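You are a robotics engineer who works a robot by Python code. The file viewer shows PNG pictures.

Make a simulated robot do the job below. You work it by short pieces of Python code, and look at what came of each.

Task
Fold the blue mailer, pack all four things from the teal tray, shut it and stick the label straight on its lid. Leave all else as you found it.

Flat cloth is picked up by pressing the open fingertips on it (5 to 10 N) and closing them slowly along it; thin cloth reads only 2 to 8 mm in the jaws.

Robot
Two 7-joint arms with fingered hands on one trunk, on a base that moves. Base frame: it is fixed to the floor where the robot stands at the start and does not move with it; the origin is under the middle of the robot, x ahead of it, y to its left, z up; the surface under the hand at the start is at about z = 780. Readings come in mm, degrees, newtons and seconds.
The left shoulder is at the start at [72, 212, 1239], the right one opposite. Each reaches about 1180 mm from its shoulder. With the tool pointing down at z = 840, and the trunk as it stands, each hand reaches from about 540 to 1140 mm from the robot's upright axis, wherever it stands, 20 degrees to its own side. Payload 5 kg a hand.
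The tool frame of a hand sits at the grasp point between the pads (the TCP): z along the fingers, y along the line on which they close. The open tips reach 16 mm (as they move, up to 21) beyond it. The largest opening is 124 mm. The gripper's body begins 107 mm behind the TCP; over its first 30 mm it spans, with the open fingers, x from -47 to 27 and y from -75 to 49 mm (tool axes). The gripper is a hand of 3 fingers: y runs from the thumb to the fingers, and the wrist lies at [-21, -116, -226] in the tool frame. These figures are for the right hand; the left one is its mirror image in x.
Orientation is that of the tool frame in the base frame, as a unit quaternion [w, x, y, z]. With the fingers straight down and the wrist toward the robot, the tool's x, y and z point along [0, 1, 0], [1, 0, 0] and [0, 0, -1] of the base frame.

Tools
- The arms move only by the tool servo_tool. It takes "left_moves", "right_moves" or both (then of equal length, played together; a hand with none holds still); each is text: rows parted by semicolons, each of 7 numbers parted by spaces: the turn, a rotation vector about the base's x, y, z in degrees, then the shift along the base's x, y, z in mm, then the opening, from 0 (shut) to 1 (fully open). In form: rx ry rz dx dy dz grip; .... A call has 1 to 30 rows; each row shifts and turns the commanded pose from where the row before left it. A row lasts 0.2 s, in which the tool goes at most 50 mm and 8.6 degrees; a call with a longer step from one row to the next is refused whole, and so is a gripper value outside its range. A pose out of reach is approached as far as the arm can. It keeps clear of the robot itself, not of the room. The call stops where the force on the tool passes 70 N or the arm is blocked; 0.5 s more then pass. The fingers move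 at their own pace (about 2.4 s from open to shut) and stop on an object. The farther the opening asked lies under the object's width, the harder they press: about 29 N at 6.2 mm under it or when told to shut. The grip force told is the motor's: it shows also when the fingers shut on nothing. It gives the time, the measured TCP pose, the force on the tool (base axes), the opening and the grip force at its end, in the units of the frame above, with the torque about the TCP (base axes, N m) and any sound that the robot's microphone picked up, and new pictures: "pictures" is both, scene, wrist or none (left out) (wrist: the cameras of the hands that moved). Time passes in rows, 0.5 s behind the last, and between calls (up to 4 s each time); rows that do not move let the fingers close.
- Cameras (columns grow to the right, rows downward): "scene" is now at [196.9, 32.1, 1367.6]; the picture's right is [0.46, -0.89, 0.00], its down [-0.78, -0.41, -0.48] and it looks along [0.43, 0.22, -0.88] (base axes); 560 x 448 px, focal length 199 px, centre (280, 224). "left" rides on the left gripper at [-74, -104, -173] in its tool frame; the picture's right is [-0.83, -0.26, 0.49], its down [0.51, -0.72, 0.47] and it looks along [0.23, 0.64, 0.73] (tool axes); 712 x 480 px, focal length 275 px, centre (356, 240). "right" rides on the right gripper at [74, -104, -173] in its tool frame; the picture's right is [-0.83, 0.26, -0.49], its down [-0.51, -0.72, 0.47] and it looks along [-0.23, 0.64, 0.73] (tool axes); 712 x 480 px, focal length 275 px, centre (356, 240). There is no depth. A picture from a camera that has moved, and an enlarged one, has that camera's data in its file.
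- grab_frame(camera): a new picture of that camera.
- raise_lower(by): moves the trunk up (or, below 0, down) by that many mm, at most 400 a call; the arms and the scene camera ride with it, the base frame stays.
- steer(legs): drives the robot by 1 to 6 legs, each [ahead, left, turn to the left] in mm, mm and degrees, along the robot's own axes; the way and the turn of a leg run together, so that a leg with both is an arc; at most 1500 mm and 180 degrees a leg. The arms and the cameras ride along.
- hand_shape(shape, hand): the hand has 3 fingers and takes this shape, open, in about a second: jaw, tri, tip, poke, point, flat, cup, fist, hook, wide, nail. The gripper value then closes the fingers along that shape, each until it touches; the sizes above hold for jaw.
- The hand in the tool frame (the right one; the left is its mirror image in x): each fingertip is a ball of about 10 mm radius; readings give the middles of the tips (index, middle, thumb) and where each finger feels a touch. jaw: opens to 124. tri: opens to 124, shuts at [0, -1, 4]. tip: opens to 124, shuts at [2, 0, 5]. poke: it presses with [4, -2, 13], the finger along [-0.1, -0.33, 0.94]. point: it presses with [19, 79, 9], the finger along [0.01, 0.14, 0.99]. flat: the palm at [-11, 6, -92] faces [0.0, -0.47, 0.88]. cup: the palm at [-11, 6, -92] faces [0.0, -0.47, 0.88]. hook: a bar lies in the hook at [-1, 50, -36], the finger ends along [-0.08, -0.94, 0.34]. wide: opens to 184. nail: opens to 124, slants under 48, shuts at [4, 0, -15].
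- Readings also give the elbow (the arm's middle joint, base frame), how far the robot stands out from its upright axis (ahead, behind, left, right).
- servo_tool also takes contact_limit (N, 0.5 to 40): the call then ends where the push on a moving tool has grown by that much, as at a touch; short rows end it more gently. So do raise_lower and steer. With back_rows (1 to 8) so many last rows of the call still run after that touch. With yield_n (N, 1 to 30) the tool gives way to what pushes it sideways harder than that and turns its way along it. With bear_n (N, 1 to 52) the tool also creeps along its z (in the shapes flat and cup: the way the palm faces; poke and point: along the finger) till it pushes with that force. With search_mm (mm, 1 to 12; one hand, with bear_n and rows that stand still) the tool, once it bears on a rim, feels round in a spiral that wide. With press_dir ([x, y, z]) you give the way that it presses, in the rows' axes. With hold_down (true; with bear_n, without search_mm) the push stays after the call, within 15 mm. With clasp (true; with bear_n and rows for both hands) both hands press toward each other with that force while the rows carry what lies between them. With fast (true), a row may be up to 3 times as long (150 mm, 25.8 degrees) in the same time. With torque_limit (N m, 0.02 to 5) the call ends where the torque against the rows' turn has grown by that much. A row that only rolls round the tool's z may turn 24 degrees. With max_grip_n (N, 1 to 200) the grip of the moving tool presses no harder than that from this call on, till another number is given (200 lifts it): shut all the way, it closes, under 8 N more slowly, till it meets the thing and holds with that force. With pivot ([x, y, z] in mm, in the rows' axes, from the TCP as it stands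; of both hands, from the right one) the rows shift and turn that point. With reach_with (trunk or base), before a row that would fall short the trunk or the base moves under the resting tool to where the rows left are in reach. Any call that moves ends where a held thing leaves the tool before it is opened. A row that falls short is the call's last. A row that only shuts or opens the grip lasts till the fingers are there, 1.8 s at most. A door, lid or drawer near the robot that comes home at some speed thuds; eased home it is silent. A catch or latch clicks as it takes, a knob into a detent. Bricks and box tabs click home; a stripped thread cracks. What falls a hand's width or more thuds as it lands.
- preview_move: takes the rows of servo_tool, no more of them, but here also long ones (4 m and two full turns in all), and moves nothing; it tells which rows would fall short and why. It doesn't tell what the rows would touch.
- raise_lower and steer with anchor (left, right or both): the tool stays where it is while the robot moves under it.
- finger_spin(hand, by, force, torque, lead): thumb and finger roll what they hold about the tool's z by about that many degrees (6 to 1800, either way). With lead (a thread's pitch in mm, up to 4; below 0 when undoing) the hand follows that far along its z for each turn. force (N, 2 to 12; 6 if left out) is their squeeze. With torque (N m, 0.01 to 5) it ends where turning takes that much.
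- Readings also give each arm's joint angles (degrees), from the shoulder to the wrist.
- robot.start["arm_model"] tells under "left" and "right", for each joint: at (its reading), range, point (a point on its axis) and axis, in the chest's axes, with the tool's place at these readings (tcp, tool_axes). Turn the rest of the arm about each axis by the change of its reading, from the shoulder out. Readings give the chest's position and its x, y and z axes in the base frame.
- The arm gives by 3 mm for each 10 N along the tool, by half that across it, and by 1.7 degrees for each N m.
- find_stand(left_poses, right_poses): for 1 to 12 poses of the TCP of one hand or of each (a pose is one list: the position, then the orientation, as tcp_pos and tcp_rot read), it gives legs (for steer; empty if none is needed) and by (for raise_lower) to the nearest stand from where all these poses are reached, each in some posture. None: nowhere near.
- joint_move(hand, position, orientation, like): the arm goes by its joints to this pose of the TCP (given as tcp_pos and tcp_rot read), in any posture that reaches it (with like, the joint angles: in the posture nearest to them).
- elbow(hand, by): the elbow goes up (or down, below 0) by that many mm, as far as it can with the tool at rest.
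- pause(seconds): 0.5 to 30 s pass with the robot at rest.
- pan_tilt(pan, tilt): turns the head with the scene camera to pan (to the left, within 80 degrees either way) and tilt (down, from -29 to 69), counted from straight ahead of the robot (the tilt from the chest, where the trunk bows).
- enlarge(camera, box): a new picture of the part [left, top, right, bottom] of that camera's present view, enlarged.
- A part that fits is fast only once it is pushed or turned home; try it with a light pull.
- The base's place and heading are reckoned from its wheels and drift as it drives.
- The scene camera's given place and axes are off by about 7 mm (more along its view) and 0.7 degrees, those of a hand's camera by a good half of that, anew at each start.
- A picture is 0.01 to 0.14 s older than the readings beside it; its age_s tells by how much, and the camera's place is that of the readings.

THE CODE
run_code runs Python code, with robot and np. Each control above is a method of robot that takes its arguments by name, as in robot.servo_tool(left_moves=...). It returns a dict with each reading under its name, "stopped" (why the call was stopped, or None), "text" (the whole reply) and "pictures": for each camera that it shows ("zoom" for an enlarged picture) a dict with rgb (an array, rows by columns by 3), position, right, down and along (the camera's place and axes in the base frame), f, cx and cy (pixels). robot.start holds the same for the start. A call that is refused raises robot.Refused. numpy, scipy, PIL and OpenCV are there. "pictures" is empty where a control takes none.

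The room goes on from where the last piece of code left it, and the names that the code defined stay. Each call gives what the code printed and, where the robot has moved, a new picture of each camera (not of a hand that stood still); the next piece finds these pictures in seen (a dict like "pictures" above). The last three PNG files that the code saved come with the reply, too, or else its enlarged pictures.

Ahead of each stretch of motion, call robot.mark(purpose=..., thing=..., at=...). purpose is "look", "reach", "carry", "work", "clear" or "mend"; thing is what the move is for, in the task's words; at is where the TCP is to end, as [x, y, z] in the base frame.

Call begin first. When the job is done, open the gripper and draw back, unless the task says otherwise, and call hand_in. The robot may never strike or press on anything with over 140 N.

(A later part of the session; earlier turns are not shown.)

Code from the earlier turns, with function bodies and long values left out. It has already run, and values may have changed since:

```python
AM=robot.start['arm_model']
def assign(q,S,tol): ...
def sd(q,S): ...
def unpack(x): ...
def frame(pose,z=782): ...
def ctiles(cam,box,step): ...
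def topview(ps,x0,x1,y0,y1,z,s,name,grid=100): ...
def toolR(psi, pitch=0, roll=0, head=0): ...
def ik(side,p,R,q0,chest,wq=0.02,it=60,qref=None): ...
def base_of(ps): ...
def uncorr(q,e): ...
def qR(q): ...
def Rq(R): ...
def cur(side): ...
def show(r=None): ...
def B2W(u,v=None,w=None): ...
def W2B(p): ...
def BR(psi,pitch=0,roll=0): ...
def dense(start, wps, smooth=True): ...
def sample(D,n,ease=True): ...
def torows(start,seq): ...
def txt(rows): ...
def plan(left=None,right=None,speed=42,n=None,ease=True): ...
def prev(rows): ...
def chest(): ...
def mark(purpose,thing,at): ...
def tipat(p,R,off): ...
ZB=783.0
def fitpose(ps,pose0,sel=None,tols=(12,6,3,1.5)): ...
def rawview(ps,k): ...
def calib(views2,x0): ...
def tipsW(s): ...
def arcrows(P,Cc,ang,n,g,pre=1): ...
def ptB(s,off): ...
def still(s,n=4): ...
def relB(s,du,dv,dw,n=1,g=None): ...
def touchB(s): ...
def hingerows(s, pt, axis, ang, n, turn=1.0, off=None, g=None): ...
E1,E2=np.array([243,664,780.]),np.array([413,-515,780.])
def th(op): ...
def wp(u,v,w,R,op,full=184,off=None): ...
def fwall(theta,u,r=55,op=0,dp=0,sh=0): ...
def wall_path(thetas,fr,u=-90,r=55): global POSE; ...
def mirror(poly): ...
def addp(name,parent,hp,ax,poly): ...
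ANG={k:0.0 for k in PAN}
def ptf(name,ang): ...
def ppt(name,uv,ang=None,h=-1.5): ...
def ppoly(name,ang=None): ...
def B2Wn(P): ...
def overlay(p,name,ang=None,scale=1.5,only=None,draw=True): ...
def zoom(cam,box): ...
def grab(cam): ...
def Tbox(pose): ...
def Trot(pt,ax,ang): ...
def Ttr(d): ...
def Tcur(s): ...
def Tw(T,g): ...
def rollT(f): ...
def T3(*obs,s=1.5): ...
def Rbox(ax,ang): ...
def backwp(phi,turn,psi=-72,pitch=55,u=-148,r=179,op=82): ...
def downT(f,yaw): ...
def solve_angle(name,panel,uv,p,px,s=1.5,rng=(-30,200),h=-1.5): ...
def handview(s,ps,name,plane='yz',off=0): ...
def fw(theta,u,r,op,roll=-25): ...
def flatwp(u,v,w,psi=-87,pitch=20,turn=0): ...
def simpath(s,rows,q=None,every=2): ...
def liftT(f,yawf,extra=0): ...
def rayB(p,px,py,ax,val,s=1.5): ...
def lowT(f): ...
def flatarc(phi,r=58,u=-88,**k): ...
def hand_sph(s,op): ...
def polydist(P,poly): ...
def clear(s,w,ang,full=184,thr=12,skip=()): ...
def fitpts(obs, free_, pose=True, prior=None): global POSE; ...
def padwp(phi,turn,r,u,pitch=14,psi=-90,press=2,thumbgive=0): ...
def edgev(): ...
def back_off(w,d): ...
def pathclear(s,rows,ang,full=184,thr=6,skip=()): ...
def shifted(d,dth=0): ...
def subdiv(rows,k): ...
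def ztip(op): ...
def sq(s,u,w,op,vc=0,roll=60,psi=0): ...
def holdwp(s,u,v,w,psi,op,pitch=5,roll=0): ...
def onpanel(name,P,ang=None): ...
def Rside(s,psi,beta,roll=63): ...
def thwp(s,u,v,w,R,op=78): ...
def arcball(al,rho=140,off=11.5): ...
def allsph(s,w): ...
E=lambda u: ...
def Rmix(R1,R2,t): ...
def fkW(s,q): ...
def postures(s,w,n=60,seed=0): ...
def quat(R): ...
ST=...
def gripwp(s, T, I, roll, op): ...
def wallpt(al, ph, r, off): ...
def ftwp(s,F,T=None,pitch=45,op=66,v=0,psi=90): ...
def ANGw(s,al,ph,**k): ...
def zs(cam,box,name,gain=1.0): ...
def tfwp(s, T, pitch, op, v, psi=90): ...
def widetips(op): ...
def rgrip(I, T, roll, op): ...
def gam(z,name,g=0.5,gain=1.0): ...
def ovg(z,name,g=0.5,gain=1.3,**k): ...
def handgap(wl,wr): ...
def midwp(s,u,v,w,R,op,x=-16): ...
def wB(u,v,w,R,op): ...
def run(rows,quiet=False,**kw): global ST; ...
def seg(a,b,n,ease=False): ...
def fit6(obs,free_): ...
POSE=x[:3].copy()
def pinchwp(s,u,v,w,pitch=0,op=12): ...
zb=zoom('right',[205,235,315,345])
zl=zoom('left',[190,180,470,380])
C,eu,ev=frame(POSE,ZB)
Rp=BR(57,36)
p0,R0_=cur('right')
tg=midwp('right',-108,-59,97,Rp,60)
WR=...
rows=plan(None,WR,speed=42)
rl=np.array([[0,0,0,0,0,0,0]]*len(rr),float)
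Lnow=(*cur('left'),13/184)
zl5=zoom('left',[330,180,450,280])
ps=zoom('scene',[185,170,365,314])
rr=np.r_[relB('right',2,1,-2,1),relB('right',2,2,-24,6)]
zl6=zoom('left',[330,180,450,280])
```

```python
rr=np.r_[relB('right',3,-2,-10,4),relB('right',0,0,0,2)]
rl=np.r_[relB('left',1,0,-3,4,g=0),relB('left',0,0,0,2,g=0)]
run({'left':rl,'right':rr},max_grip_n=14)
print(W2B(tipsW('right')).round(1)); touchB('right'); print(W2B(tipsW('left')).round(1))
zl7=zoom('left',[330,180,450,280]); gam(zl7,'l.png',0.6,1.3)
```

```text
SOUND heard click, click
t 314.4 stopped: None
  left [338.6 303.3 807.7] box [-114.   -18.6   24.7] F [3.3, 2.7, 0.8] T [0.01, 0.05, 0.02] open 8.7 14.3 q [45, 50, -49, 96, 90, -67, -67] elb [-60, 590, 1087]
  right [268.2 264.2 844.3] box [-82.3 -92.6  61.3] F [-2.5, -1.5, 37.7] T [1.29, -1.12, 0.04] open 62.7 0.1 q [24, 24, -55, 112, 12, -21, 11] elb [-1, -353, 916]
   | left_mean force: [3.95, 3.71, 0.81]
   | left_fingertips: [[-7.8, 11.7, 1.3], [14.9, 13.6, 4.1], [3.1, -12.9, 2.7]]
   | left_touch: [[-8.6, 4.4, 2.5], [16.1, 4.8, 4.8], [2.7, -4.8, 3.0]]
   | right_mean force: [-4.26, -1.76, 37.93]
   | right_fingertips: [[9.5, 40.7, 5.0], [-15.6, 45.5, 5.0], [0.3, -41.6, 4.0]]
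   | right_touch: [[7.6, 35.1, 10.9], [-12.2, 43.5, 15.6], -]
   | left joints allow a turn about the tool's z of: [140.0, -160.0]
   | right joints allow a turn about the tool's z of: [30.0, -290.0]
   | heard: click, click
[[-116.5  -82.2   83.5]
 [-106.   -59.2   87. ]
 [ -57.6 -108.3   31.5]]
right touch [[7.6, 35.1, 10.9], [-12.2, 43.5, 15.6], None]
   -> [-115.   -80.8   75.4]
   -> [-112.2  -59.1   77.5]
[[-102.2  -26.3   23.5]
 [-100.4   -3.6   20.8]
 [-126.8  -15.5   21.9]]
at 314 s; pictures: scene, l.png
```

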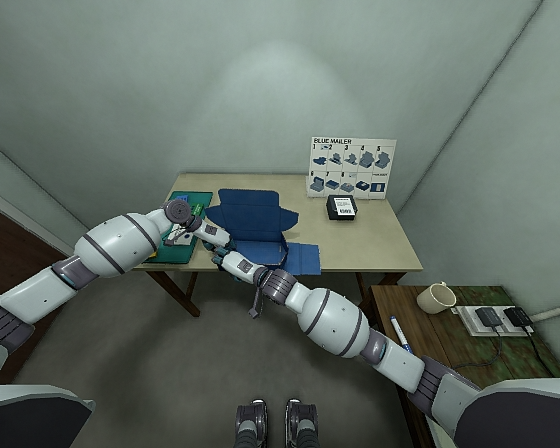

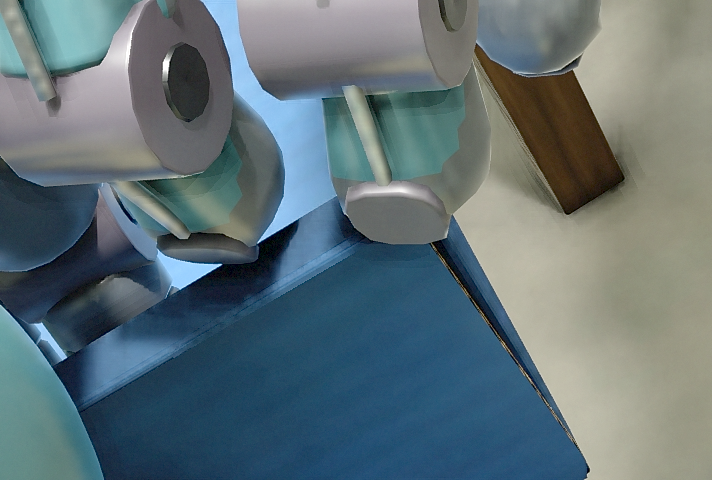

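```python
ps=zoom('scene',[185,170,365,314])
C,eu,ev=frame(POSE,ZB); POSE[:2]=(C+2.5*eu-1*ev)[:2]
ANG.update(F=88.5,B=89.5,oL=90,sL=90,iL=90,eFL=90,eBL=90,eFR=68,eBR=68); overlay(ps,'s.png')
def pad(r,n,front=0,g0=None):
    a=[[0,0,0,0,0,0,g0]]*front; b=[[0,0,0,0,0,0,r[-1,6]]]*(n-len(r)-front)
    return np.array(a+r.tolist()+b,float)
p0,R0_=cur('right'); b0=W2B(p0); print(b0,W2B(cur('left')[0]))
Re=BR(6,8,8)
WR=[wB(b0[0]+8,b0[1]-10,b0[2]+24,R0_,56),wB(0,-125,112,Rmix(R0_,Re,0.3),48),wB(135,-62,112,Rmix(R0_,Re,0.8),46),wB(168,-8,84,Re,46),wB(160,1,56,Re,46)]
r1=plan(None,WR,speed=40)['right']
push=wB(84,1,54,Re,46)
r2=seg(WR[-1],push,4)
rr=np.r_[r1,r2]; print(len(r1))
pathclear('right',r1,ANG,thr=5); print(clear('right',push,ANG,thr=8,skip=('eFR','eBR')),allsph('right',push)); simpath('right',rr,every=3)
lh=holdwp('left',-85,-14,22,90,110,-3); lp=holdwp('left',-85,-14,6,90,110,-3)
print(clear('left',lh,ANG,thr=8), handgap(lp,push))
```

```text
[-84.77258513 -91.5789714   61.3       ] [-116.47019535  -17.55038567   24.7       ]
11
  row 9 [(5, 'Itip', 'eBR')]
  row 10 [(1, 'Itip', 'eBR'), (4, 'Idip', 'eBR')]
[(6, 'Mpip', 'lid')] {'Ttip': [87.0, -32.0, 45.0], 'Tip': [91.0, -48.0, 59.0], 'Tmcp': [99.0, -59.0, 104.0], 'Tbase': [102.0, -54.0, 136.0], 'Itip': [71.0, 33.0, 55.0], 'Idip': [71.0, 47.0, 68.0], 'Ipip': [76.0, 50.0, 103.0], 'Imcp': [84.0, 29.0, 155.0], 'Mtip': [96.0, 36.0, 51.0], 'Mdip': [96.0, 52.0, 65.0], 'Mpip': [100.0, 57.0, 100.0], 'Mmcp': [113.0, 33.0, 151.0], 'palm': [105.0, -4.0, 160.0], 'palm2': [120.0, -59.0, 184.0], 'cuff': [137.0, -86.0, 204.0], 'wrist': [151.0, -138.0, 257.0], 'brk': [74.0, -109.0, 213.0], 'cam': [48.0, -132.0, 219.0]}
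0 [24, 25, -54, 115, 11, -24, 11] 0.0 elb [-8, -363, 919] wr [172, 39, 964]
3 [11, 24, -41, 129, 4, -45, 20] 0.0 elb [-100, -372, 905] wr [129, -14, 1030]
6 [11, 22, -31, 132, 4, -63, 27] 0.0 elb [-98, -366, 903] wr [169, -54, 1068]
9 [16, 18, -26, 122, 3, -73, 32] 0.0 elb [-59, -331, 897] wr [249, -56, 1058]
12 [17, 14, -29, 118, -1, -72, 33] 0.0 elb [-56, -296, 889] wr [250, -13, 1040]
14 [19, 11, -32, 117, -5, -73, 35] 0.0 elb [-51, -266, 885] wr [246, 24, 1039]
[] (61.9, 'Mpip', 'Itip')
at 314 s; pictures: s.png
```

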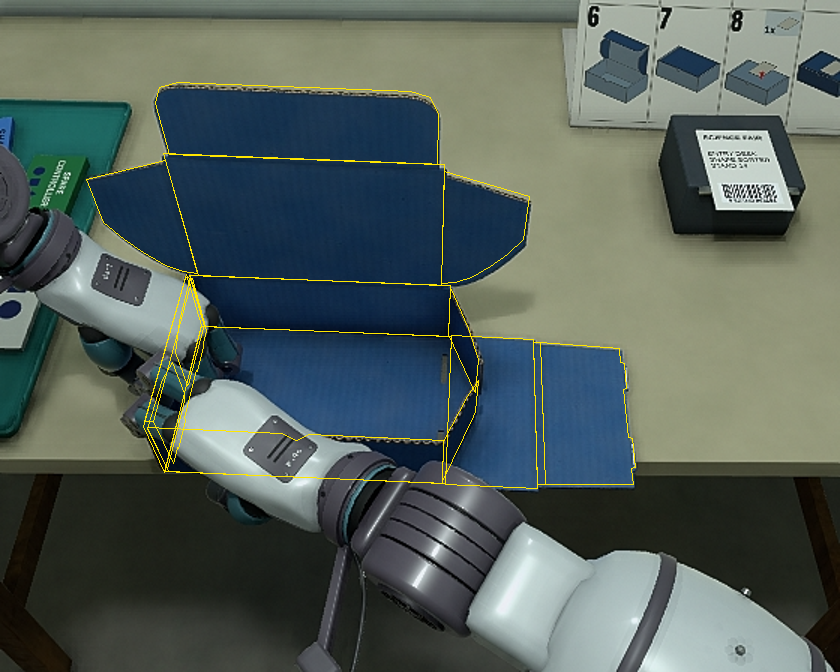

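```python
Re=BR(8,10,13)
WR=[wB(b0[0]+8,b0[1]-10,b0[2]+24,R0_,56),wB(0,-125,112,Rmix(R0_,Re,0.3),48),wB(138,-62,114,Rmix(R0_,Re,0.8),46),wB(172,-8,86,Re,46),wB(164,1,56,Re,46)]
r1=plan(None,WR,n=13)['right']
push=wB(84,1,54,Re,46); r2=seg(WR[-1],push,4)
Rh=BR(70,42)
pre=thwp('right',305,-72,-8,Rh,40)
W3=[wB(135,0,60,Re,46),wB(200,-15,66,Rmix(Re,Rh,0.35),42),(pre[0]+[0,0,26]+B2W(-14,4,0)-B2W(0,0,0),Rmix(Re,Rh,0.88),40/184),pre]
seq=sample(dense(push,W3),12,True); r3=torows((push[0],push[1]),seq)
print(np.abs(r3[:,:3]).max(),np.linalg.norm(r3[:,:3],axis=1).max(),np.linalg.norm(r3[:,3:6],axis=1).max())
rr=np.r_[r1,r2,r3]
lh=holdwp('left',-85,-14,24,90,110,-3)
L0=(*cur('left'),0)
rl=np.r_[[[0,0,0,0,0,0,0]]*1,[[0,0,0,0,0,0,110/184]]*3,seg(L0,lh,7),relB('left',0,0,-17,3)]; rl[1:,6]=110/184
rl=pad(rl,len(rr))
A2=dict(ANG,eFR=85,eBR=85)
pathclear('right',rr,A2,thr=4,skip=('eFR','eBR')); simpath('right',rr,every=3); prev({'right':rr,'left':rl})
print(W2B(pre[0]),allsph('right',pre))
```

```text
5.720635384124447 6.823384546351027 33.62425031767688
0 [24, 25, -55, 115, 11, -23, 11] 0.0 elb [-7, -362, 918] wr [174, 41, 960]
3 [13, 25, -44, 128, 6, -39, 18] 0.0 elb [-87, -380, 909] wr [131, -10, 1017]
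6 [11, 26, -34, 131, 8, -52, 26] 0.0 elb [-98, -390, 912] wr [158, -55, 1049]
9 [13, 25, -27, 128, 10, -64, 32] 0.0 elb [-77, -385, 912] wr [212, -87, 1066]
12 [15, 22, -26, 120, 9, -64, 34] 0.0 elb [-61, -363, 906] wr [256, -80, 1030]
15 [17, 16, -30, 118, 3, -66, 35] 0.0 elb [-54, -312, 893] wr [250, -20, 1029]
18 [16, 21, -27, 120, 8, -63, 33] 0.0 elb [-59, -352, 903] wr [251, -63, 1032]
21 [14, 39, -28, 120, 31, -37, 19] 0.1 elb [-58, -487, 973] wr [254, -174, 1004]
24 [37, 63, -65, 113, 64, 1, -6] 0.0 elb [36, -597, 1136] wr [262, -261, 956]
27 [68, 65, -107, 103, 34, 31, 19] 0.1 elb [109, -592, 1210] wr [288, -328, 903]
28 [68, 64, -108, 100, 31, 35, 20] 0.0 elb [115, -587, 1206] wr [295, -337, 888]
29 rows: every row is in reach
left fingertips at the last pose, as now bent (base frame): [[340.0, 260.0, 791.0], [363.0, 261.0, 788.0], [348.0, 286.0, 791.0]]
right fingertips at the last pose, as now bent (base frame): [[334.0, -67.0, 798.0], [359.0, -69.0, 801.0], [326.0, -131.0, 750.0]]
[286.21611326 -65.16322434  15.3810628 ] {'Ttip': [305.0, -72.0, -8.0], 'Tip': [325.0, -79.0, -7.0], 'Tmcp': [360.0, -92.0, 23.0], 'Tbase': [374.0, -97.0, 52.0], 'Itip': [259.0, -65.0, 32.0], 'Idip': [255.0, -63.0, 51.0], 'Ipip': [270.0, -69.0, 82.0], 'Imcp': [314.0, -87.0, 115.0], 'Mtip': [268.0, -41.0, 32.0], 'Mdip': [262.0, -39.0, 52.0], 'Mpip': [276.0, -44.0, 85.0], 'Mmcp': [324.0, -58.0, 115.0], 'palm': [350.0, -83.0, 101.0], 'palm2': [409.0, -99.0, 89.0], 'cuff': [447.0, -101.0, 92.0], 'wrist': [517.0, -127.0, 106.0], 'brk': [436.0, -168.0, 83.0], 'cam': [442.0, -201.0, 74.0]}
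at 314 s; pictures: scene
```

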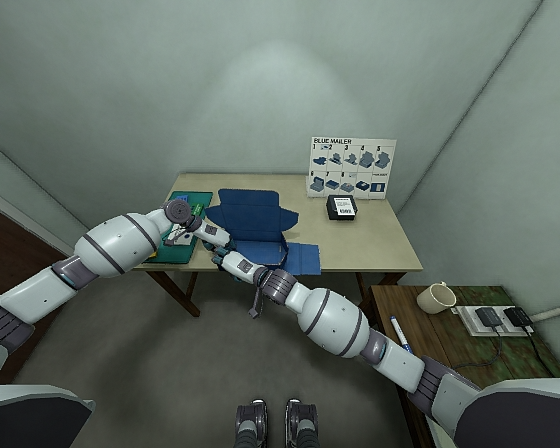

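```python
def lowpost(s,w,zmin=900,n=40,top=4):
    P=postures(s,w,n); P=[(q,e) for q,e in P if e[2]>zmin]; P.sort(key=lambda t:t[1][2]); out=[]
    for q,e in P:
        if all(np.abs(q-o[0]).max()>14 for o in out): out.append((q,e))
    for q,e in out[:top]: print('    ',q.round().astype(int).tolist(),e.round().astype(int).tolist())
    return out
for name,w in [('hook70/42',thwp('right',268,-62,-22,BR(70,42),40)),('hook45/36',thwp('right',268,-62,-22,BR(45,36),40)),('hook60/32',thwp('right',268,-62,-22,BR(60,32),40)),('foldstart',ftwp('right',(265,90),pitch=42,op=60,v=-10)),('foldstart30',ftwp('right',(265,90),pitch=30,op=60,v=-10)),('mid',ftwp('right',(60,88),T=(133,45),v=-10)),('pinch',pinchwp('right',117.3,-10,24,0))]:
    print(name); lowpost('right',w)
print(AM['right']['range'])
```

```text
hook70/42
     [6, 20, 0, 99, -82, 66, 96] [-135, -371, 903]
     [6, 24, -3, 99, 101, -61, -85] [-128, -398, 914]
     [8, 37, -17, 99, 115, -48, -90] [-94, -479, 961]
     [15, 48, -33, 99, -46, 37, 79] [-44, -536, 1018]
hook45/36
     [0, 38, -18, 111, 81, -19, -55] [-145, -493, 969]
     [8, 49, -34, 111, 79, -5, -43] [-83, -551, 1025]
     [8, 49, -34, 111, -101, 5, 136] [-81, -552, 1026]
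     [11, 52, -38, 111, 65, -2, -27] [-65, -561, 1039]
hook60/32
     [5, 36, -16, 107, 90, -39, -66] [-114, -477, 958]
     [10, 45, -27, 107, -81, 28, 112] [-74, -527, 1003]
     [12, 47, -30, 107, 101, -26, -69] [-63, -538, 1015]
     [19, 53, -41, 107, -67, 18, 105] [-26, -563, 1052]
foldstart
     [22, 30, -6, 88, -71, 84, 95] [-5, -421, 945]
     [22, 30, -7, 88, 109, -84, -85] [-5, -423, 946]
     [25, 41, -21, 88, 122, -73, -91] [16, -488, 997]
     [31, 49, -35, 88, 133, -65, -97] [42, -527, 1046]
foldstart30
     [22, 30, -6, 94, -83, 85, 103] [0, -427, 950]
     [23, 34, -10, 94, 100, -81, -78] [5, -450, 965]
     [26, 43, -22, 94, -71, 71, 100] [23, -501, 1010]
     [29, 47, -28, 94, 114, -67, -82] [34, -521, 1035]
mid
     [25, 13, -13, 98, 79, -81, -68] [5, -283, 902]
     [25, 14, -14, 98, -100, 80, 112] [8, -291, 904]
     [30, 26, -28, 98, 90, -66, -67] [46, -373, 942]
     [36, 34, -40, 98, -81, 56, 112] [82, -421, 985]
pinch
     [28, 8, -18, 100, -133, 95, 121] [28, -237, 904]
     [29, 9, -19, 100, 48, -94, -58] [33, -247, 906]
     [36, 23, -35, 100, 60, -80, -49] [87, -340, 951]
     [37, 24, -36, 100, -119, 79, 132] [91, -346, 955]
[[-66.0, 170.0], [-23.0, 147.0], [-147.0, 147.0], [2.0, 144.0], [-164.0, 164.0], [-115.0, 115.0], [-172.0, 172.0]]
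at 314 s; pictures: none, as the robot has not moved
```

```python
Rh=BR(74,33)
pre=thwp('right',303,-72,-6,Rh,40)
W3=[wB(138,0,58,BR(12,10,10),46),wB(205,-12,60,BR(45,8,2),42),wB(262,-42,48,BR(72,16,0),40),(pre[0]+[0,0,14],BR(74,29),40/184),pre]
seq=sample(dense(push,W3),14,True); r3=torows((push[0],push[1]),seq)
print(np.linalg.norm(r3[:,:3],axis=1).max(),np.linalg.norm(r3[:,3:6],axis=1).max())
rr=np.r_[r1,r2,r3]; rl=pad(rl[:14],len(rr))
pathclear('right',rr,A2,thr=4,skip=('eFR','eBR')); simpath('right',rr,every=2); print(len(rr))
edgev(); print(W2B(E1),W2B(E2))
```

```text
6.82394346713034 33.240258737712004
0 [24, 25, -55, 115, 11, -23, 11] 0.0 elb [-7, -362, 918] wr [174, 41, 960]
2 [16, 25, -47, 124, 8, -34, 16] 0.0 elb [-61, -376, 911] wr [144, 7, 998]
4 [11, 25, -40, 129, 6, -43, 21] 0.0 elb [-95, -384, 910] wr [136, -26, 1028]
6 [11, 26, -34, 131, 8, -52, 26] 0.0 elb [-98, -390, 912] wr [158, -55, 1049]
8 [11, 26, -28, 131, 10, -61, 31] 0.0 elb [-89, -394, 915] wr [186, -84, 1069]
10 [15, 24, -25, 125, 11, -67, 34] 0.0 elb [-62, -374, 910] wr [241, -88, 1062]
12 [15, 22, -26, 120, 9, -64, 34] 0.0 elb [-61, -363, 906] wr [256, -80, 1030]
14 [17, 18, -29, 119, 5, -65, 35] 0.0 elb [-56, -329, 897] wr [252, -40, 1029]
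16 [18, 14, -31, 117, 1, -66, 36] 0.0 elb [-52, -295, 890] wr [248, 0, 1028]
18 [18, 22, -29, 119, 9, -65, 30] 0.0 elb [-42, -356, 908] wr [258, -57, 1036]
20 [21, 31, -31, 119, 24, -61, 19] 0.0 elb [-14, -419, 941] wr [278, -100, 1041]
22 [25, 39, -34, 118, 38, -57, 7] 0.0 elb [14, -469, 982] wr [300, -137, 1047]
24 [27, 46, -36, 116, 55, -48, -11] 0.0 elb [22, -517, 1024] wr [315, -185, 1038]
26 [28, 52, -39, 112, 78, -42, -36] 0.0 elb [24, -551, 1061] wr [331, -234, 1022]
28 [21, 54, -35, 108, 103, -39, -66] 0.0 elb [-11, -566, 1063] wr [323, -288, 975]
30 [14, 50, -27, 102, 116, -43, -84] 0.0 elb [-48, -549, 1031] wr [314, -317, 923]
31
edge v [-64. -56. -48.]
[-485.05402825  -75.77244442   -3.        ] [705.14839922 -27.20103662  -3.        ]
at 314 s; pictures: none, as the robot has not moved
```

```python
seq=sample(dense(push,W3),13,True); r3=torows((push[0],push[1]),seq)
rr=np.r_[r1,r2,r3]; rl=pad(rl[:14],len(rr))
mark('reach','right ears of the blue mailer',WR[-1][0])
run({'left':rl[:13],'right':rr[:13]},max_grip_n=200)
print(W2B(tipsW('left')).round(1)); print(W2B(tipsW('right')).round(1))
ps=zoom('scene',[185,170,365,314]); overlay(ps,'s.png')
pl=grab('left'); overlay(pl,'l.png',draw=False)
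```

```text
t 317.7 stopped: None
  left [346.  271.5 802.5] box [-84.1 -13.4  19.5] F [-1.0, 1.0, 5.5] T [-0.33, -0.11, -0.08] open 111.2 0.1 q [47, 47, -51, 97, 85, -68, -61] elb [-35, 573, 1078]
  right [386.   26.  817.6] box [164.2   1.3  34.6] F [-1.9, -0.9, -0.5] T [0.0, 0.04, -0.02] open 45.9 0.0 q [18, 24, -28, 117, 13, -65, 36] elb [-39, -374, 914]
   | left_fingertips: [[-8.0, 64.3, 6.0], [15.0, 63.5, 4.7], [0.3, -66.0, 3.1]]
   | left_touch: [-, [15.1, 66.2, 15.8], -]
   | right_fingertips: [[9.1, 32.7, 5.1], [-15.7, 33.0, 5.1], [-0.2, -33.4, 3.7]]
   | left joints allow a turn about the tool's z of: [140.0, -210.0]
   | right joints allow a turn about the tool's z of: [110.0, -240.0]
[[ -20.1  -21.5   10.8]
 [ -20.8    1.5   12.1]
 [-150.2  -13.1   19.2]]
[[149.6  32.3  34.9]
 [173.4  36.6  29.1]
 [168.2 -31.4  27.8]]
at 318 s; pictures: scene, right, left, s.png, l.png
```

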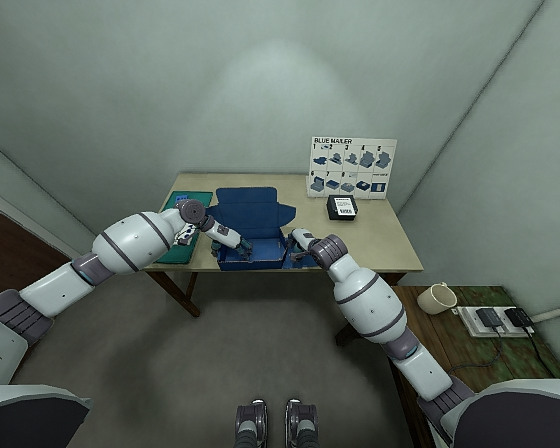

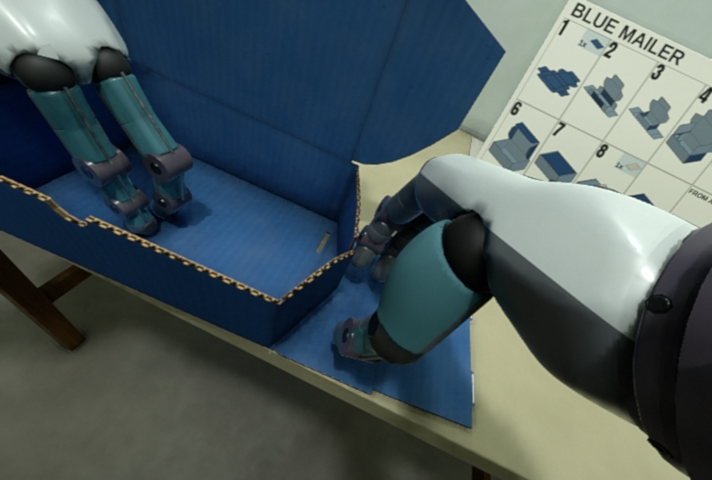

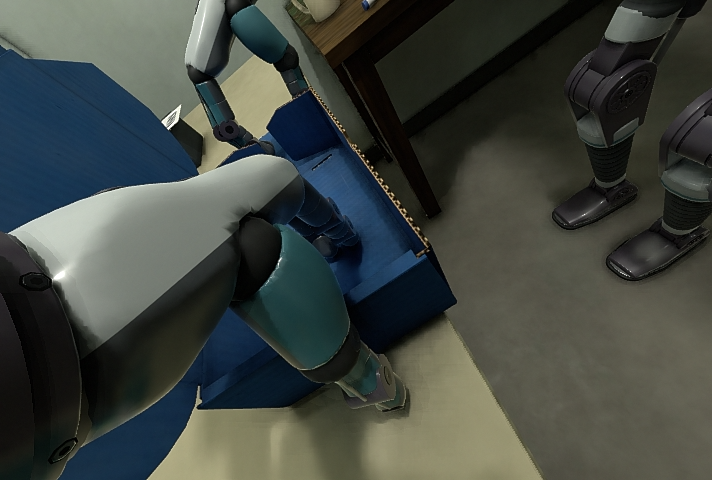

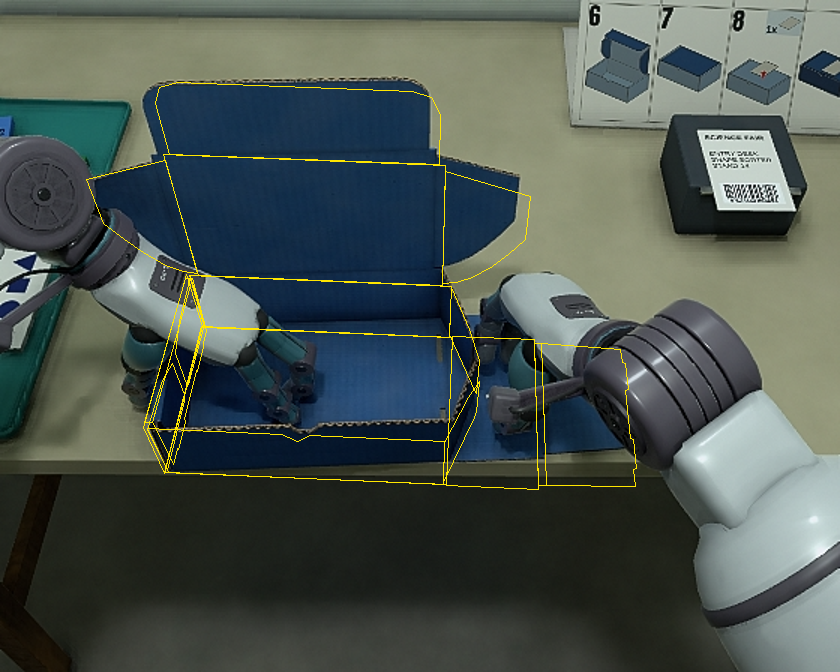

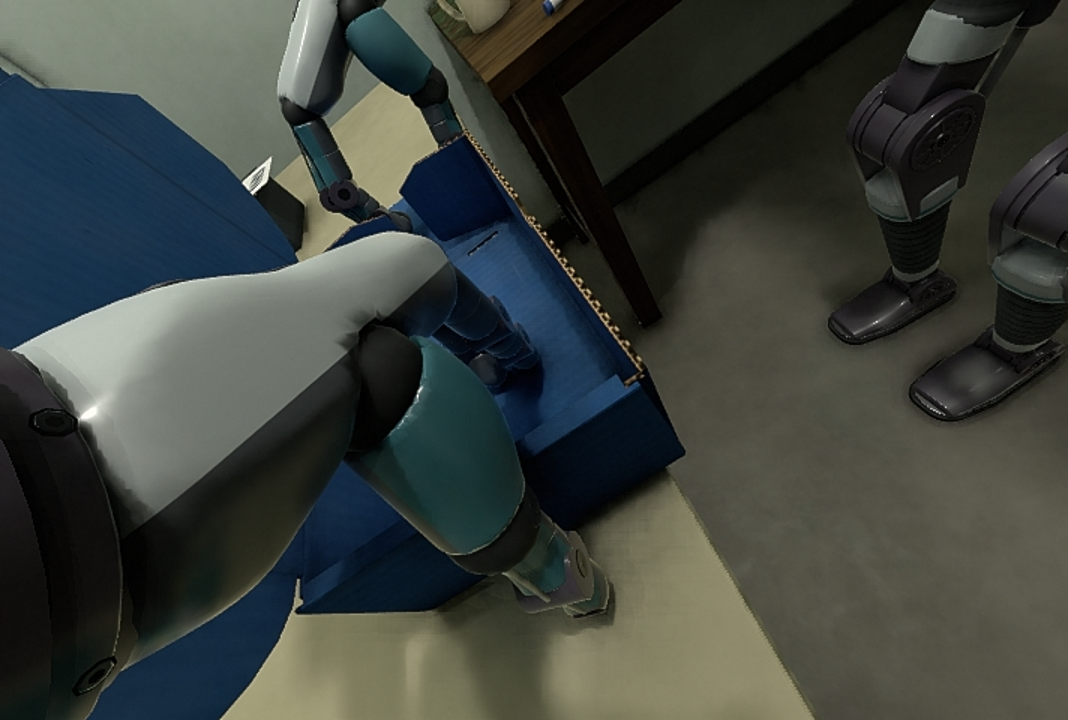

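```python
pr=grab('right')
obs=[(ps,519,177,'fR',(177.6,272)),(ps,517,219,'fR',(177.6,220)),(ps,152,152,'lid',(-109.5,303)),(ps,436,150,'lid',(109.5,303)),(ps,444,267,'B',(117.3,154)),(ps,449,426,'F',(117.3,-153.8)),(ps,149,430,'F',(-117.3,-153.8)),(ps,168,468,'base',(-120.3,-76.3)),(ps,447,462,'base',(120.3,-76.3)),
(pr,279*1.5,302*1.5,'F',(117.3,-153.8)),(pr,271*1.5,347*1.5,'base',(120.3,-76.3)),(pr,372*1.5,393*1.5,'oR',(198.5,-77.3)),(pr,472*1.5,427*1.5,'iR',(280.5,-70.4)),(pr,356*1.5,163*1.5,'B',(117.3,154)),(pr,504*1.5,53*1.5,'fR',(177.6,220)),
(pl,683,453,'oL',(-120.3,-77.3)),(pl,640,381,'oL',(-198.5,-77.3)),(pl,644,368,'F',(-117.3,-153.8)),(pl,298,611,'oL',(-198.5,77.3)),(pl,466,131,'F',(117.3,-153.8)),(pl,401,193,'eFR',(189,-136))]
fitpts(obs,['F','B','eFR'])
overlay(ps,'s.png'); overlay(pr,'r.png'); edgev()
print(W2B(tipsW('left')).round(1)); print(W2B(tipsW('right')).round(1))
print(ppt('eFR',(185,-80)),ppt('eBR',(185,80)))
```

```text
pose [379.9 193.3  10.7] {'F': 85.5, 'B': 90.6, 'eFR': 72.1} res [ 1.2  3.3  2.4  1.1  2.3  3.8  3.   2.   3.9  2.5  1.1  2.8  2.1  2.9
 63.9  0.5  1.8  0.9  2.7  2.1  2.6]
edge v [-60. -68. -77.]
[[ -20.1  -32.2   10.8]
 [ -18.9   -9.2   12.1]
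 [-149.   -12.9   19.2]]
[[153.6   7.1  34.9]
 [177.6   9.4  29.1]
 [166.7 -57.9  27.8]]
[138.10308143 -12.36826322   7.27182055] [142.66086637  13.495854     1.57338614]
at 318 s; pictures: s.png, r.png
```

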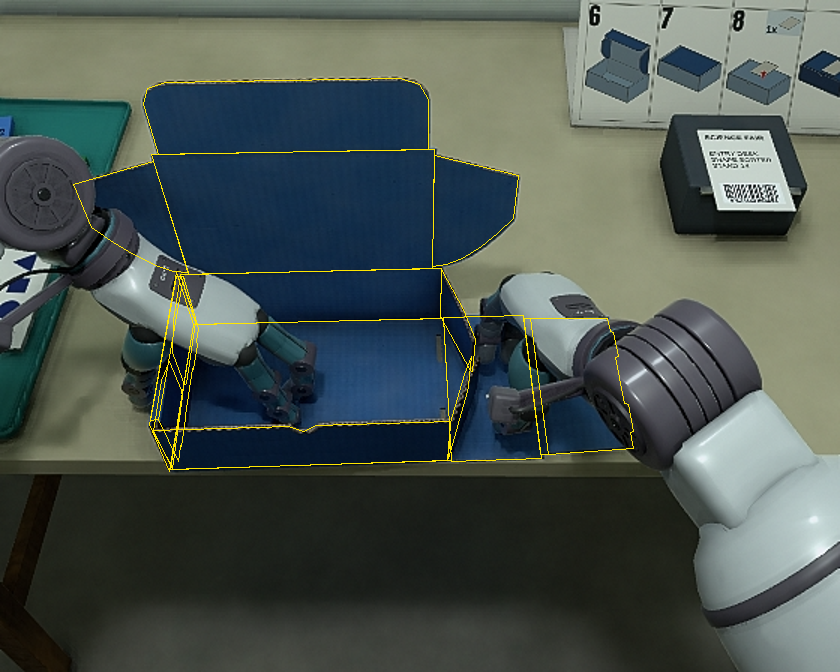

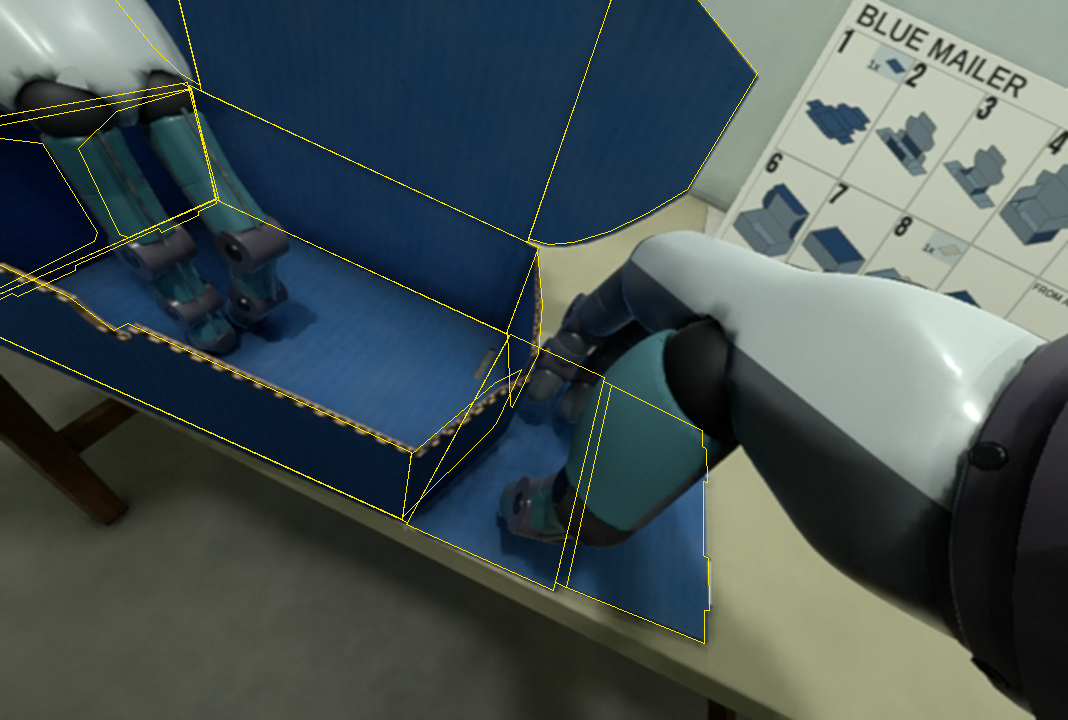

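```python
def fwp(s,u,v,w,R,op):
    m=1 if s=='right' else -1
    return (tipat(B2W(u,v,w),R,[-3.5*m,op/2+10,5]),R,op/184)
p0,R0_=cur('right'); Rq=BR(5,12,4)
Wa=[fwp('right',160,-8,98,Rmix(R0_,Rq,0.4),46),fwp('right',100,-42,102,Rq,46),fwp('right',91,-52,66,Rq,46),fwp('right',89,-68,62,Rq,46)]
ra=plan(None,Wa,speed=36)['right']
pl_=fwp('right',83,-85,62,BR(0,12,4),46); rb=seg(Wa[-1],pl_,3)
POSE_old=POSE.copy()
pathclear('right',ra,ANG,thr=3)
# expected pose after the pull
piv=B2W(-35,-15,0)[:2]; th=np.radians(-7.3); Rz=np.array([[np.cos(th),-np.sin(th)],[np.sin(th),np.cos(th)]])
POSE=np.r_[piv+Rz@(POSE[:2]-piv),POSE[2]-7.3]; print(POSE); edgev()
Rh=BR(76,33); pre=thwp('right',305,-70,4,Rh,40)
W3=[(pl_[0]+B2W(2,8,42)-B2W(0,0,0),BR(14,10,2),44/184),wB(190,-75,85,BR(48,8,0),42),wB(258,-62,58,BR(73,17,0),40),pre]
rc=torows((pl_[0],pl_[1]),sample(dense(pl_,W3),12,True))
POSE_new=POSE.copy(); POSE=POSE_old
rr=np.r_[ra,rb,rc]; print(len(rr),np.linalg.norm(rr[:,:3],axis=1).max(),np.linalg.norm(rr[:,3:6],axis=1).max()); simpath('right',rr,every=3)
```

```text
row 0 [(0, 'Itip', 'eBR'), (1, 'Idip', 'eBR')]
  row 6 [(2, 'Itip', 'F')]
[375.71540458 190.84037816   3.39475952]
edge v [-81. -64. -47.]
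22 7.852697849583873 32.4052271028873
0 [18, 24, -28, 120, 12, -68, 36] 0.0 elb [-39, -374, 914] wr [264, -75, 1038]
3 [18, 21, -35, 128, -3, -76, 38] 0.0 elb [-46, -341, 902] wr [197, -16, 1079]
6 [14, 19, -40, 127, -12, -73, 40] 0.0 elb [-86, -336, 894] wr [153, 8, 1038]
9 [11, 16, -41, 128, -19, -76, 43] 0.0 elb [-111, -314, 886] wr [128, 27, 1038]
12 [18, 27, -37, 131, 6, -74, 28] 0.0 elb [-42, -392, 921] wr [179, -44, 1082]
15 [23, 44, -36, 127, 37, -57, 7] 0.0 elb [-1, -506, 1004] wr [243, -141, 1071]
18 [29, 57, -44, 116, 82, -37, -39] 0.0 elb [21, -576, 1092] wr [305, -242, 1025]
21 [16, 53, -31, 104, 120, -39, -85] 0.0 elb [-37, -565, 1051] wr [309, -315, 933]
at 318 s; pictures: none, as the robot has not moved
```

```python
mark('mend','blue mailer',pl_[0])
run({'right':rr})
POSE=POSE_new.copy()
print(W2B(tipsW('left')).round(1)); print(W2B(tipsW('right')).round(1))
ps=zoom('scene',[185,170,365,314]); overlay(ps,'s.png')
pr=grab('right'); overlay(pr,'r.png')
```

```text
t 322.6 stopped: None
  left [347.  271.  801.6] box [-82.5 -17.9  18.6] F [-0.9, -2.6, 5.9] T [-0.4, -0.12, -0.08] open 111.7 0.0 q [47, 47, -51, 97, 85, -68, -61] elb [-38, 574, 1079]
  right [328.8 -96.2 807.7] box [ 275.  -103.9   24.7] F [-0.1, -1.0, -0.3] T [0.0, -0.01, 0.01] open 40.3 0.0 q [16, 53, -31, 104, 119, -40, -85] elb [-38, -564, 1047]
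   | left_fingertips: [[-8.0, 64.3, 6.0], [15.8, 65.0, 5.2], [0.3, -66.0, 3.1]]
   | left_touch: [-, [13.1, 67.0, 16.3], -]
   | right_fingertips: [[8.2, 28.9, 4.8], [-14.5, 30.2, 5.1], [0.4, -31.3, 3.9]]
   | right joints allow a turn about the tool's z of: [30.0, -150.0]
[[ -17.4  -29.2   10.2]
 [ -17.7   -5.4   10.9]
 [-147.7  -26.4   18. ]]
[[255.7 -65.5  36.5]
 [259.9 -43.2  37. ]
 [307.1 -69.8   4.3]]
at 323 s; pictures: scene, right, s.png, r.png
```

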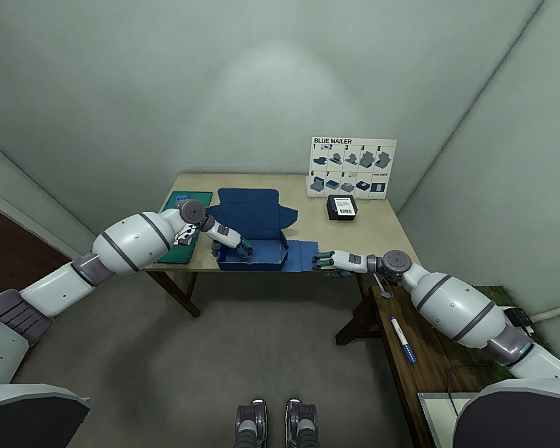

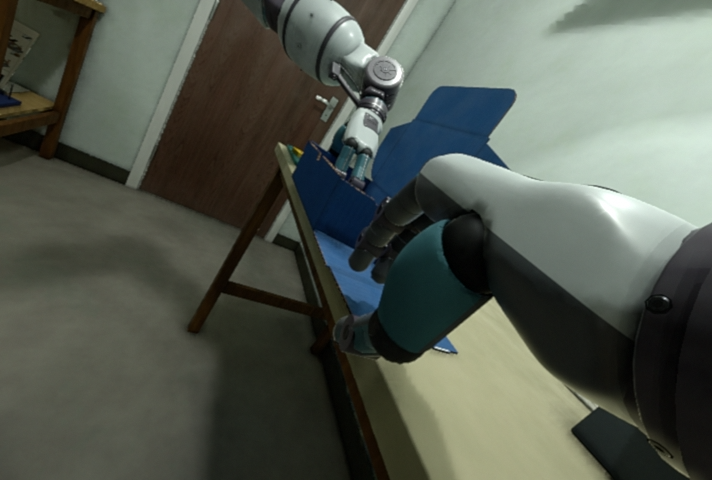

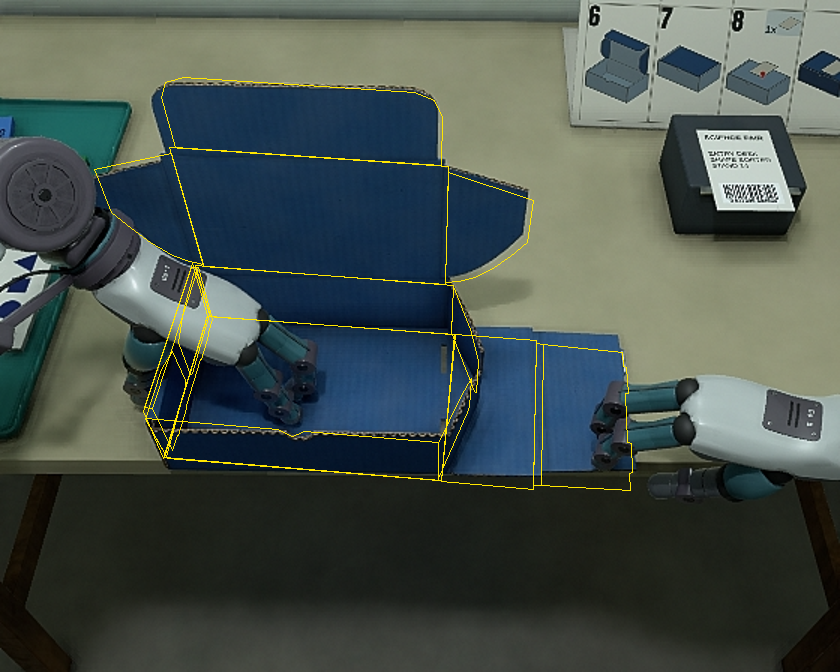

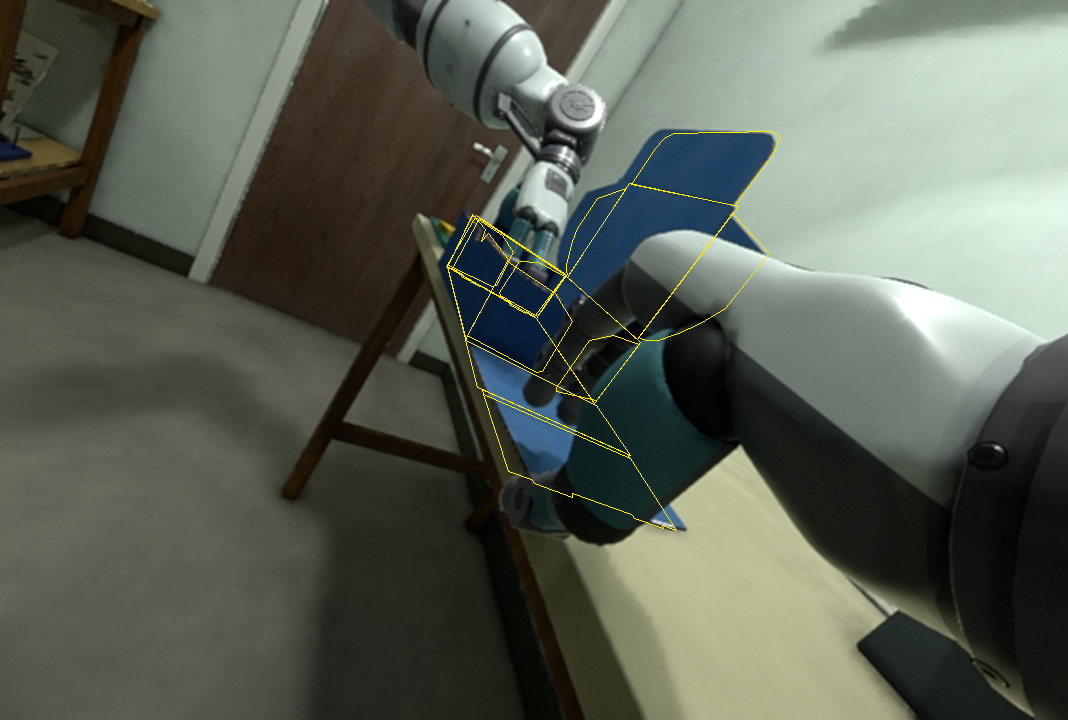

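```python
zr=zoom('right',[290,215,410,375]); ovg(zr,'r.png',0.7,1.2,draw=False)
zsn=zoom('scene',[280,240,345,292]); ovg(zsn,'s.png',0.8,1.1,draw=False)
```

```text
at 323 s; pictures: r.png, s.png
```

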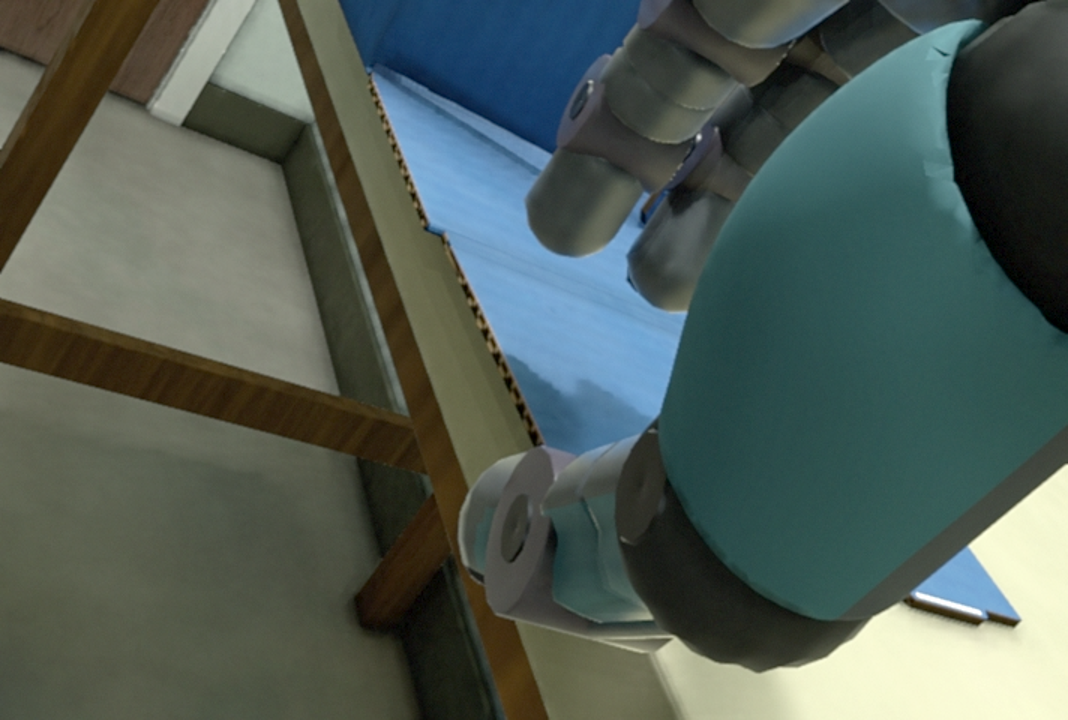

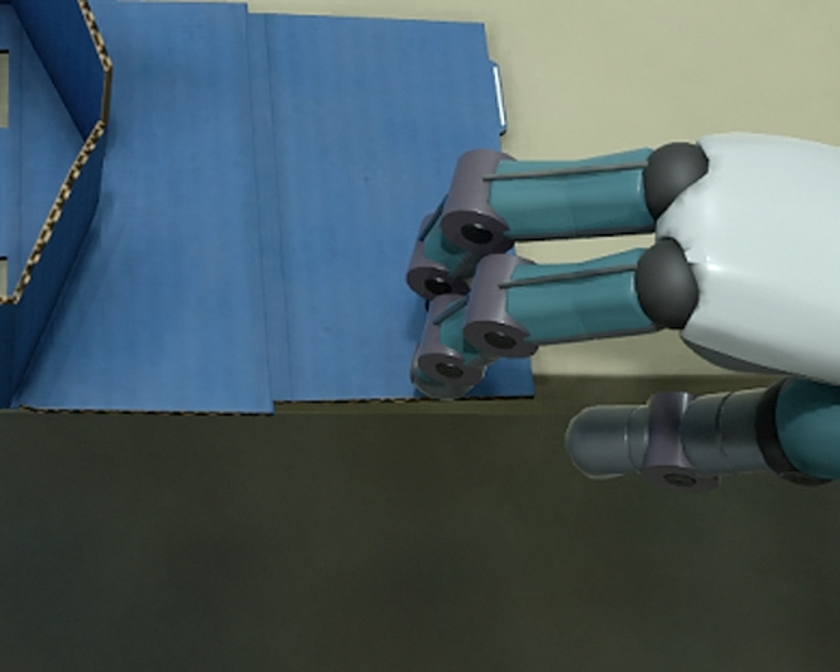

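```python
def hit(p,px,py,z,k=1.5):
    d=p['along']+((px/k-p['cx'])*p['right']+(py/k-p['cy'])*p['down'])/p['f']; t=(z-p['position'][2])/d[2]; return p['position']+t*d
obs=[(zsn,534,396,'iR',(280.5,-70.4)),(zsn,484,23,'iR',(280.5,70.4)),(zsn,273,412,'oR',(198.5,-77.3)),(zsn,247,3,'oR',(198.5,77.3)),(zsn,18,407,'base',(120.3,-77.3)),(ps,166,469,'base',(-120.3,-76.3)),(ps,150,430,'F',(-117.3,-153.8)),(ps,528,191,'fR',(177.6,272)),(ps,446,433,'F',(117.3,-153.8))]
fitpts(obs,['F','B'])
T=tipsW('right')[2]; print('thumb model',W2B(T).round(1),'seen',W2B(hit(zsn,603,441,T[2])).round(1))
I=tipsW('right')[0]; print('index model',W2B(I).round(1),'seen',W2B(hit(zsn,448,366,I[2])).round(1))
print('edge',W2B(hit(zsn,560,375,780)).round(1),W2B(hit(zsn,780,376,780)).round(1)); edgev()
# right camera: wall's front edge and table edge
print('rc wall',W2B(hit(zr,445,238,783)).round(1),W2B(hit(zr,428,228,783)).round(1),W2B(hit(zr,540,440,783)).round(1),W2B(hit(zr,1020,620,783)).round(1),'table',W2B(hit(zr,652,656,780)).round(1),W2B(hit(zr,680,719,780)).round(1))
```

```text
pose [374.9 189.7   7.6] {'F': 85.6, 'B': 91.3} res [0.8 1.2 0.8 1.2 0.2 2.8 0.8 0.4 1.9]
thumb model [300.2 -91.2   4.3] seen [299.1 -88.4   4.3]
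index model [249.3 -83.1  36.5] seen [247.6 -81.   36.5]
edge [290.7 -62.5  -3. ] [360.2 -61.7  -3. ]
edge v [-65. -63. -61.]
rc wall [205.  -80.1   0. ] [203.4 -84.3   0. ] [268.9 -76.4   0. ] [281.4  63.8   0. ] table [312.4 -67.4  -3. ] [323.9 -67.2  -3. ]
at 323 s; pictures: none, as the robot has not moved
```

```python
Rh=BR(80,34)
def hk(al,rho,v,off=12.5): u,w=arcball(al,rho,off); return thwp('right',u,v,w,Rh,40)
W1=[thwp('right',292,-86,-17,Rh,40),thwp('right',270,-79,-21,Rh,40)]
r1=plan(None,W1,n=4,ease=False)['right']
rl=pad(relB('left',0,0,-8,2),len(r1))
mark('reach','right side wall of the blue mailer',W1[-1][0])
run({'left':rl,'right':r1})
touchB('right')
W2=[hk(1,150,-79),hk(9,149,-78.5),hk(18,146,-76),hk(27,143,-73),hk(35,141,-71)]
r2=plan(None,W2,n=6,ease=False)['right']
mark('work','right side wall of the blue mailer',W2[-1][0])
run({'right':r2})
print(W2B(tipsW('right')).round(1)); touchB('right')
ps=zoom('scene',[185,170,365,314]); overlay(ps,'s.png',ang=ANGw('right',35,0))
pr=grab('right'); overlay(pr,'r.png',draw=False)
```

```text
t 324.6 stopped: None
  left [346.9 269.2 800. ] box [-82.5 -17.2  17. ] F [-2.7, 1.2, 17.7] T [-1.16, -0.31, -0.14] open 111.3 0.0 q [46, 47, -51, 97, 86, -67, -63] elb [-42, 574, 1074]
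  right [333.6 -64.8 782.5] box [246.9 -74.6  -0.5] F [0.4, 0.3, 0.3] T [0.03, -0.01, -0.02] open 40.3 0.0 q [21, 47, -34, 98, 119, -48, -89] elb [-10, -529, 1019]
   | left_fingertips: [[-8.1, 65.0, 5.9], [14.9, 63.1, 5.2], [0.2, -66.1, 2.8]]
   | left_touch: [-, [12.3, 65.3, 16.5], -]
   | right_fingertips: [[8.2, 28.9, 4.8], [-14.5, 30.2, 5.1], [0.4, -31.3, 3.9]]
   | left joints allow a turn about the tool's z of: [140.0, -210.0]
   | right joints allow a turn about the tool's z of: [40.0, -140.0]
right touch None
t 326.3 stopped: None
  left [347.2 271.8 799.8] box [-85.  -16.6  16.8] F [0.3, 1.0, 16.7] T [-1.07, -0.3, 0.0] open 111.3 0.2 q [46, 47, -51, 97, 86, -67, -63] elb [-41, 571, 1075]
  right [335.7 -36.9 872. ] box [219.5 -68.8  89. ] F [-1.6, -1.9, -2.6] T [0.01, 0.04, -0.05] open 39.7 0.0 q [26, 51, -36, 107, 115, -46, -76] elb [17, -542, 1051]
   | left_fingertips: [[-8.1, 65.0, 5.9], [15.6, 64.6, 5.1], [0.2, -66.1, 2.8]]
   | left_touch: [-, [10.9, 66.7, 15.5], -]
   | right_fingertips: [[8.2, 28.9, 4.8], [-14.5, 30.2, 5.1], [1.1, -32.7, 4.4]]
   | right_touch: [-, -, [-6.0, -25.5, 5.2]]
   | right joints allow a turn about the tool's z of: [30.0, -150.0]
[[191.8 -72.4 101.2]
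 [194.4 -49.8 101.6]
 [243.6 -74.1  67.1]]
right touch [None, None, [-6.0, -25.5, 5.2]]
   -> [238.5 -66.   70.4]
at 326 s; pictures: scene, right, s.png, r.png
```

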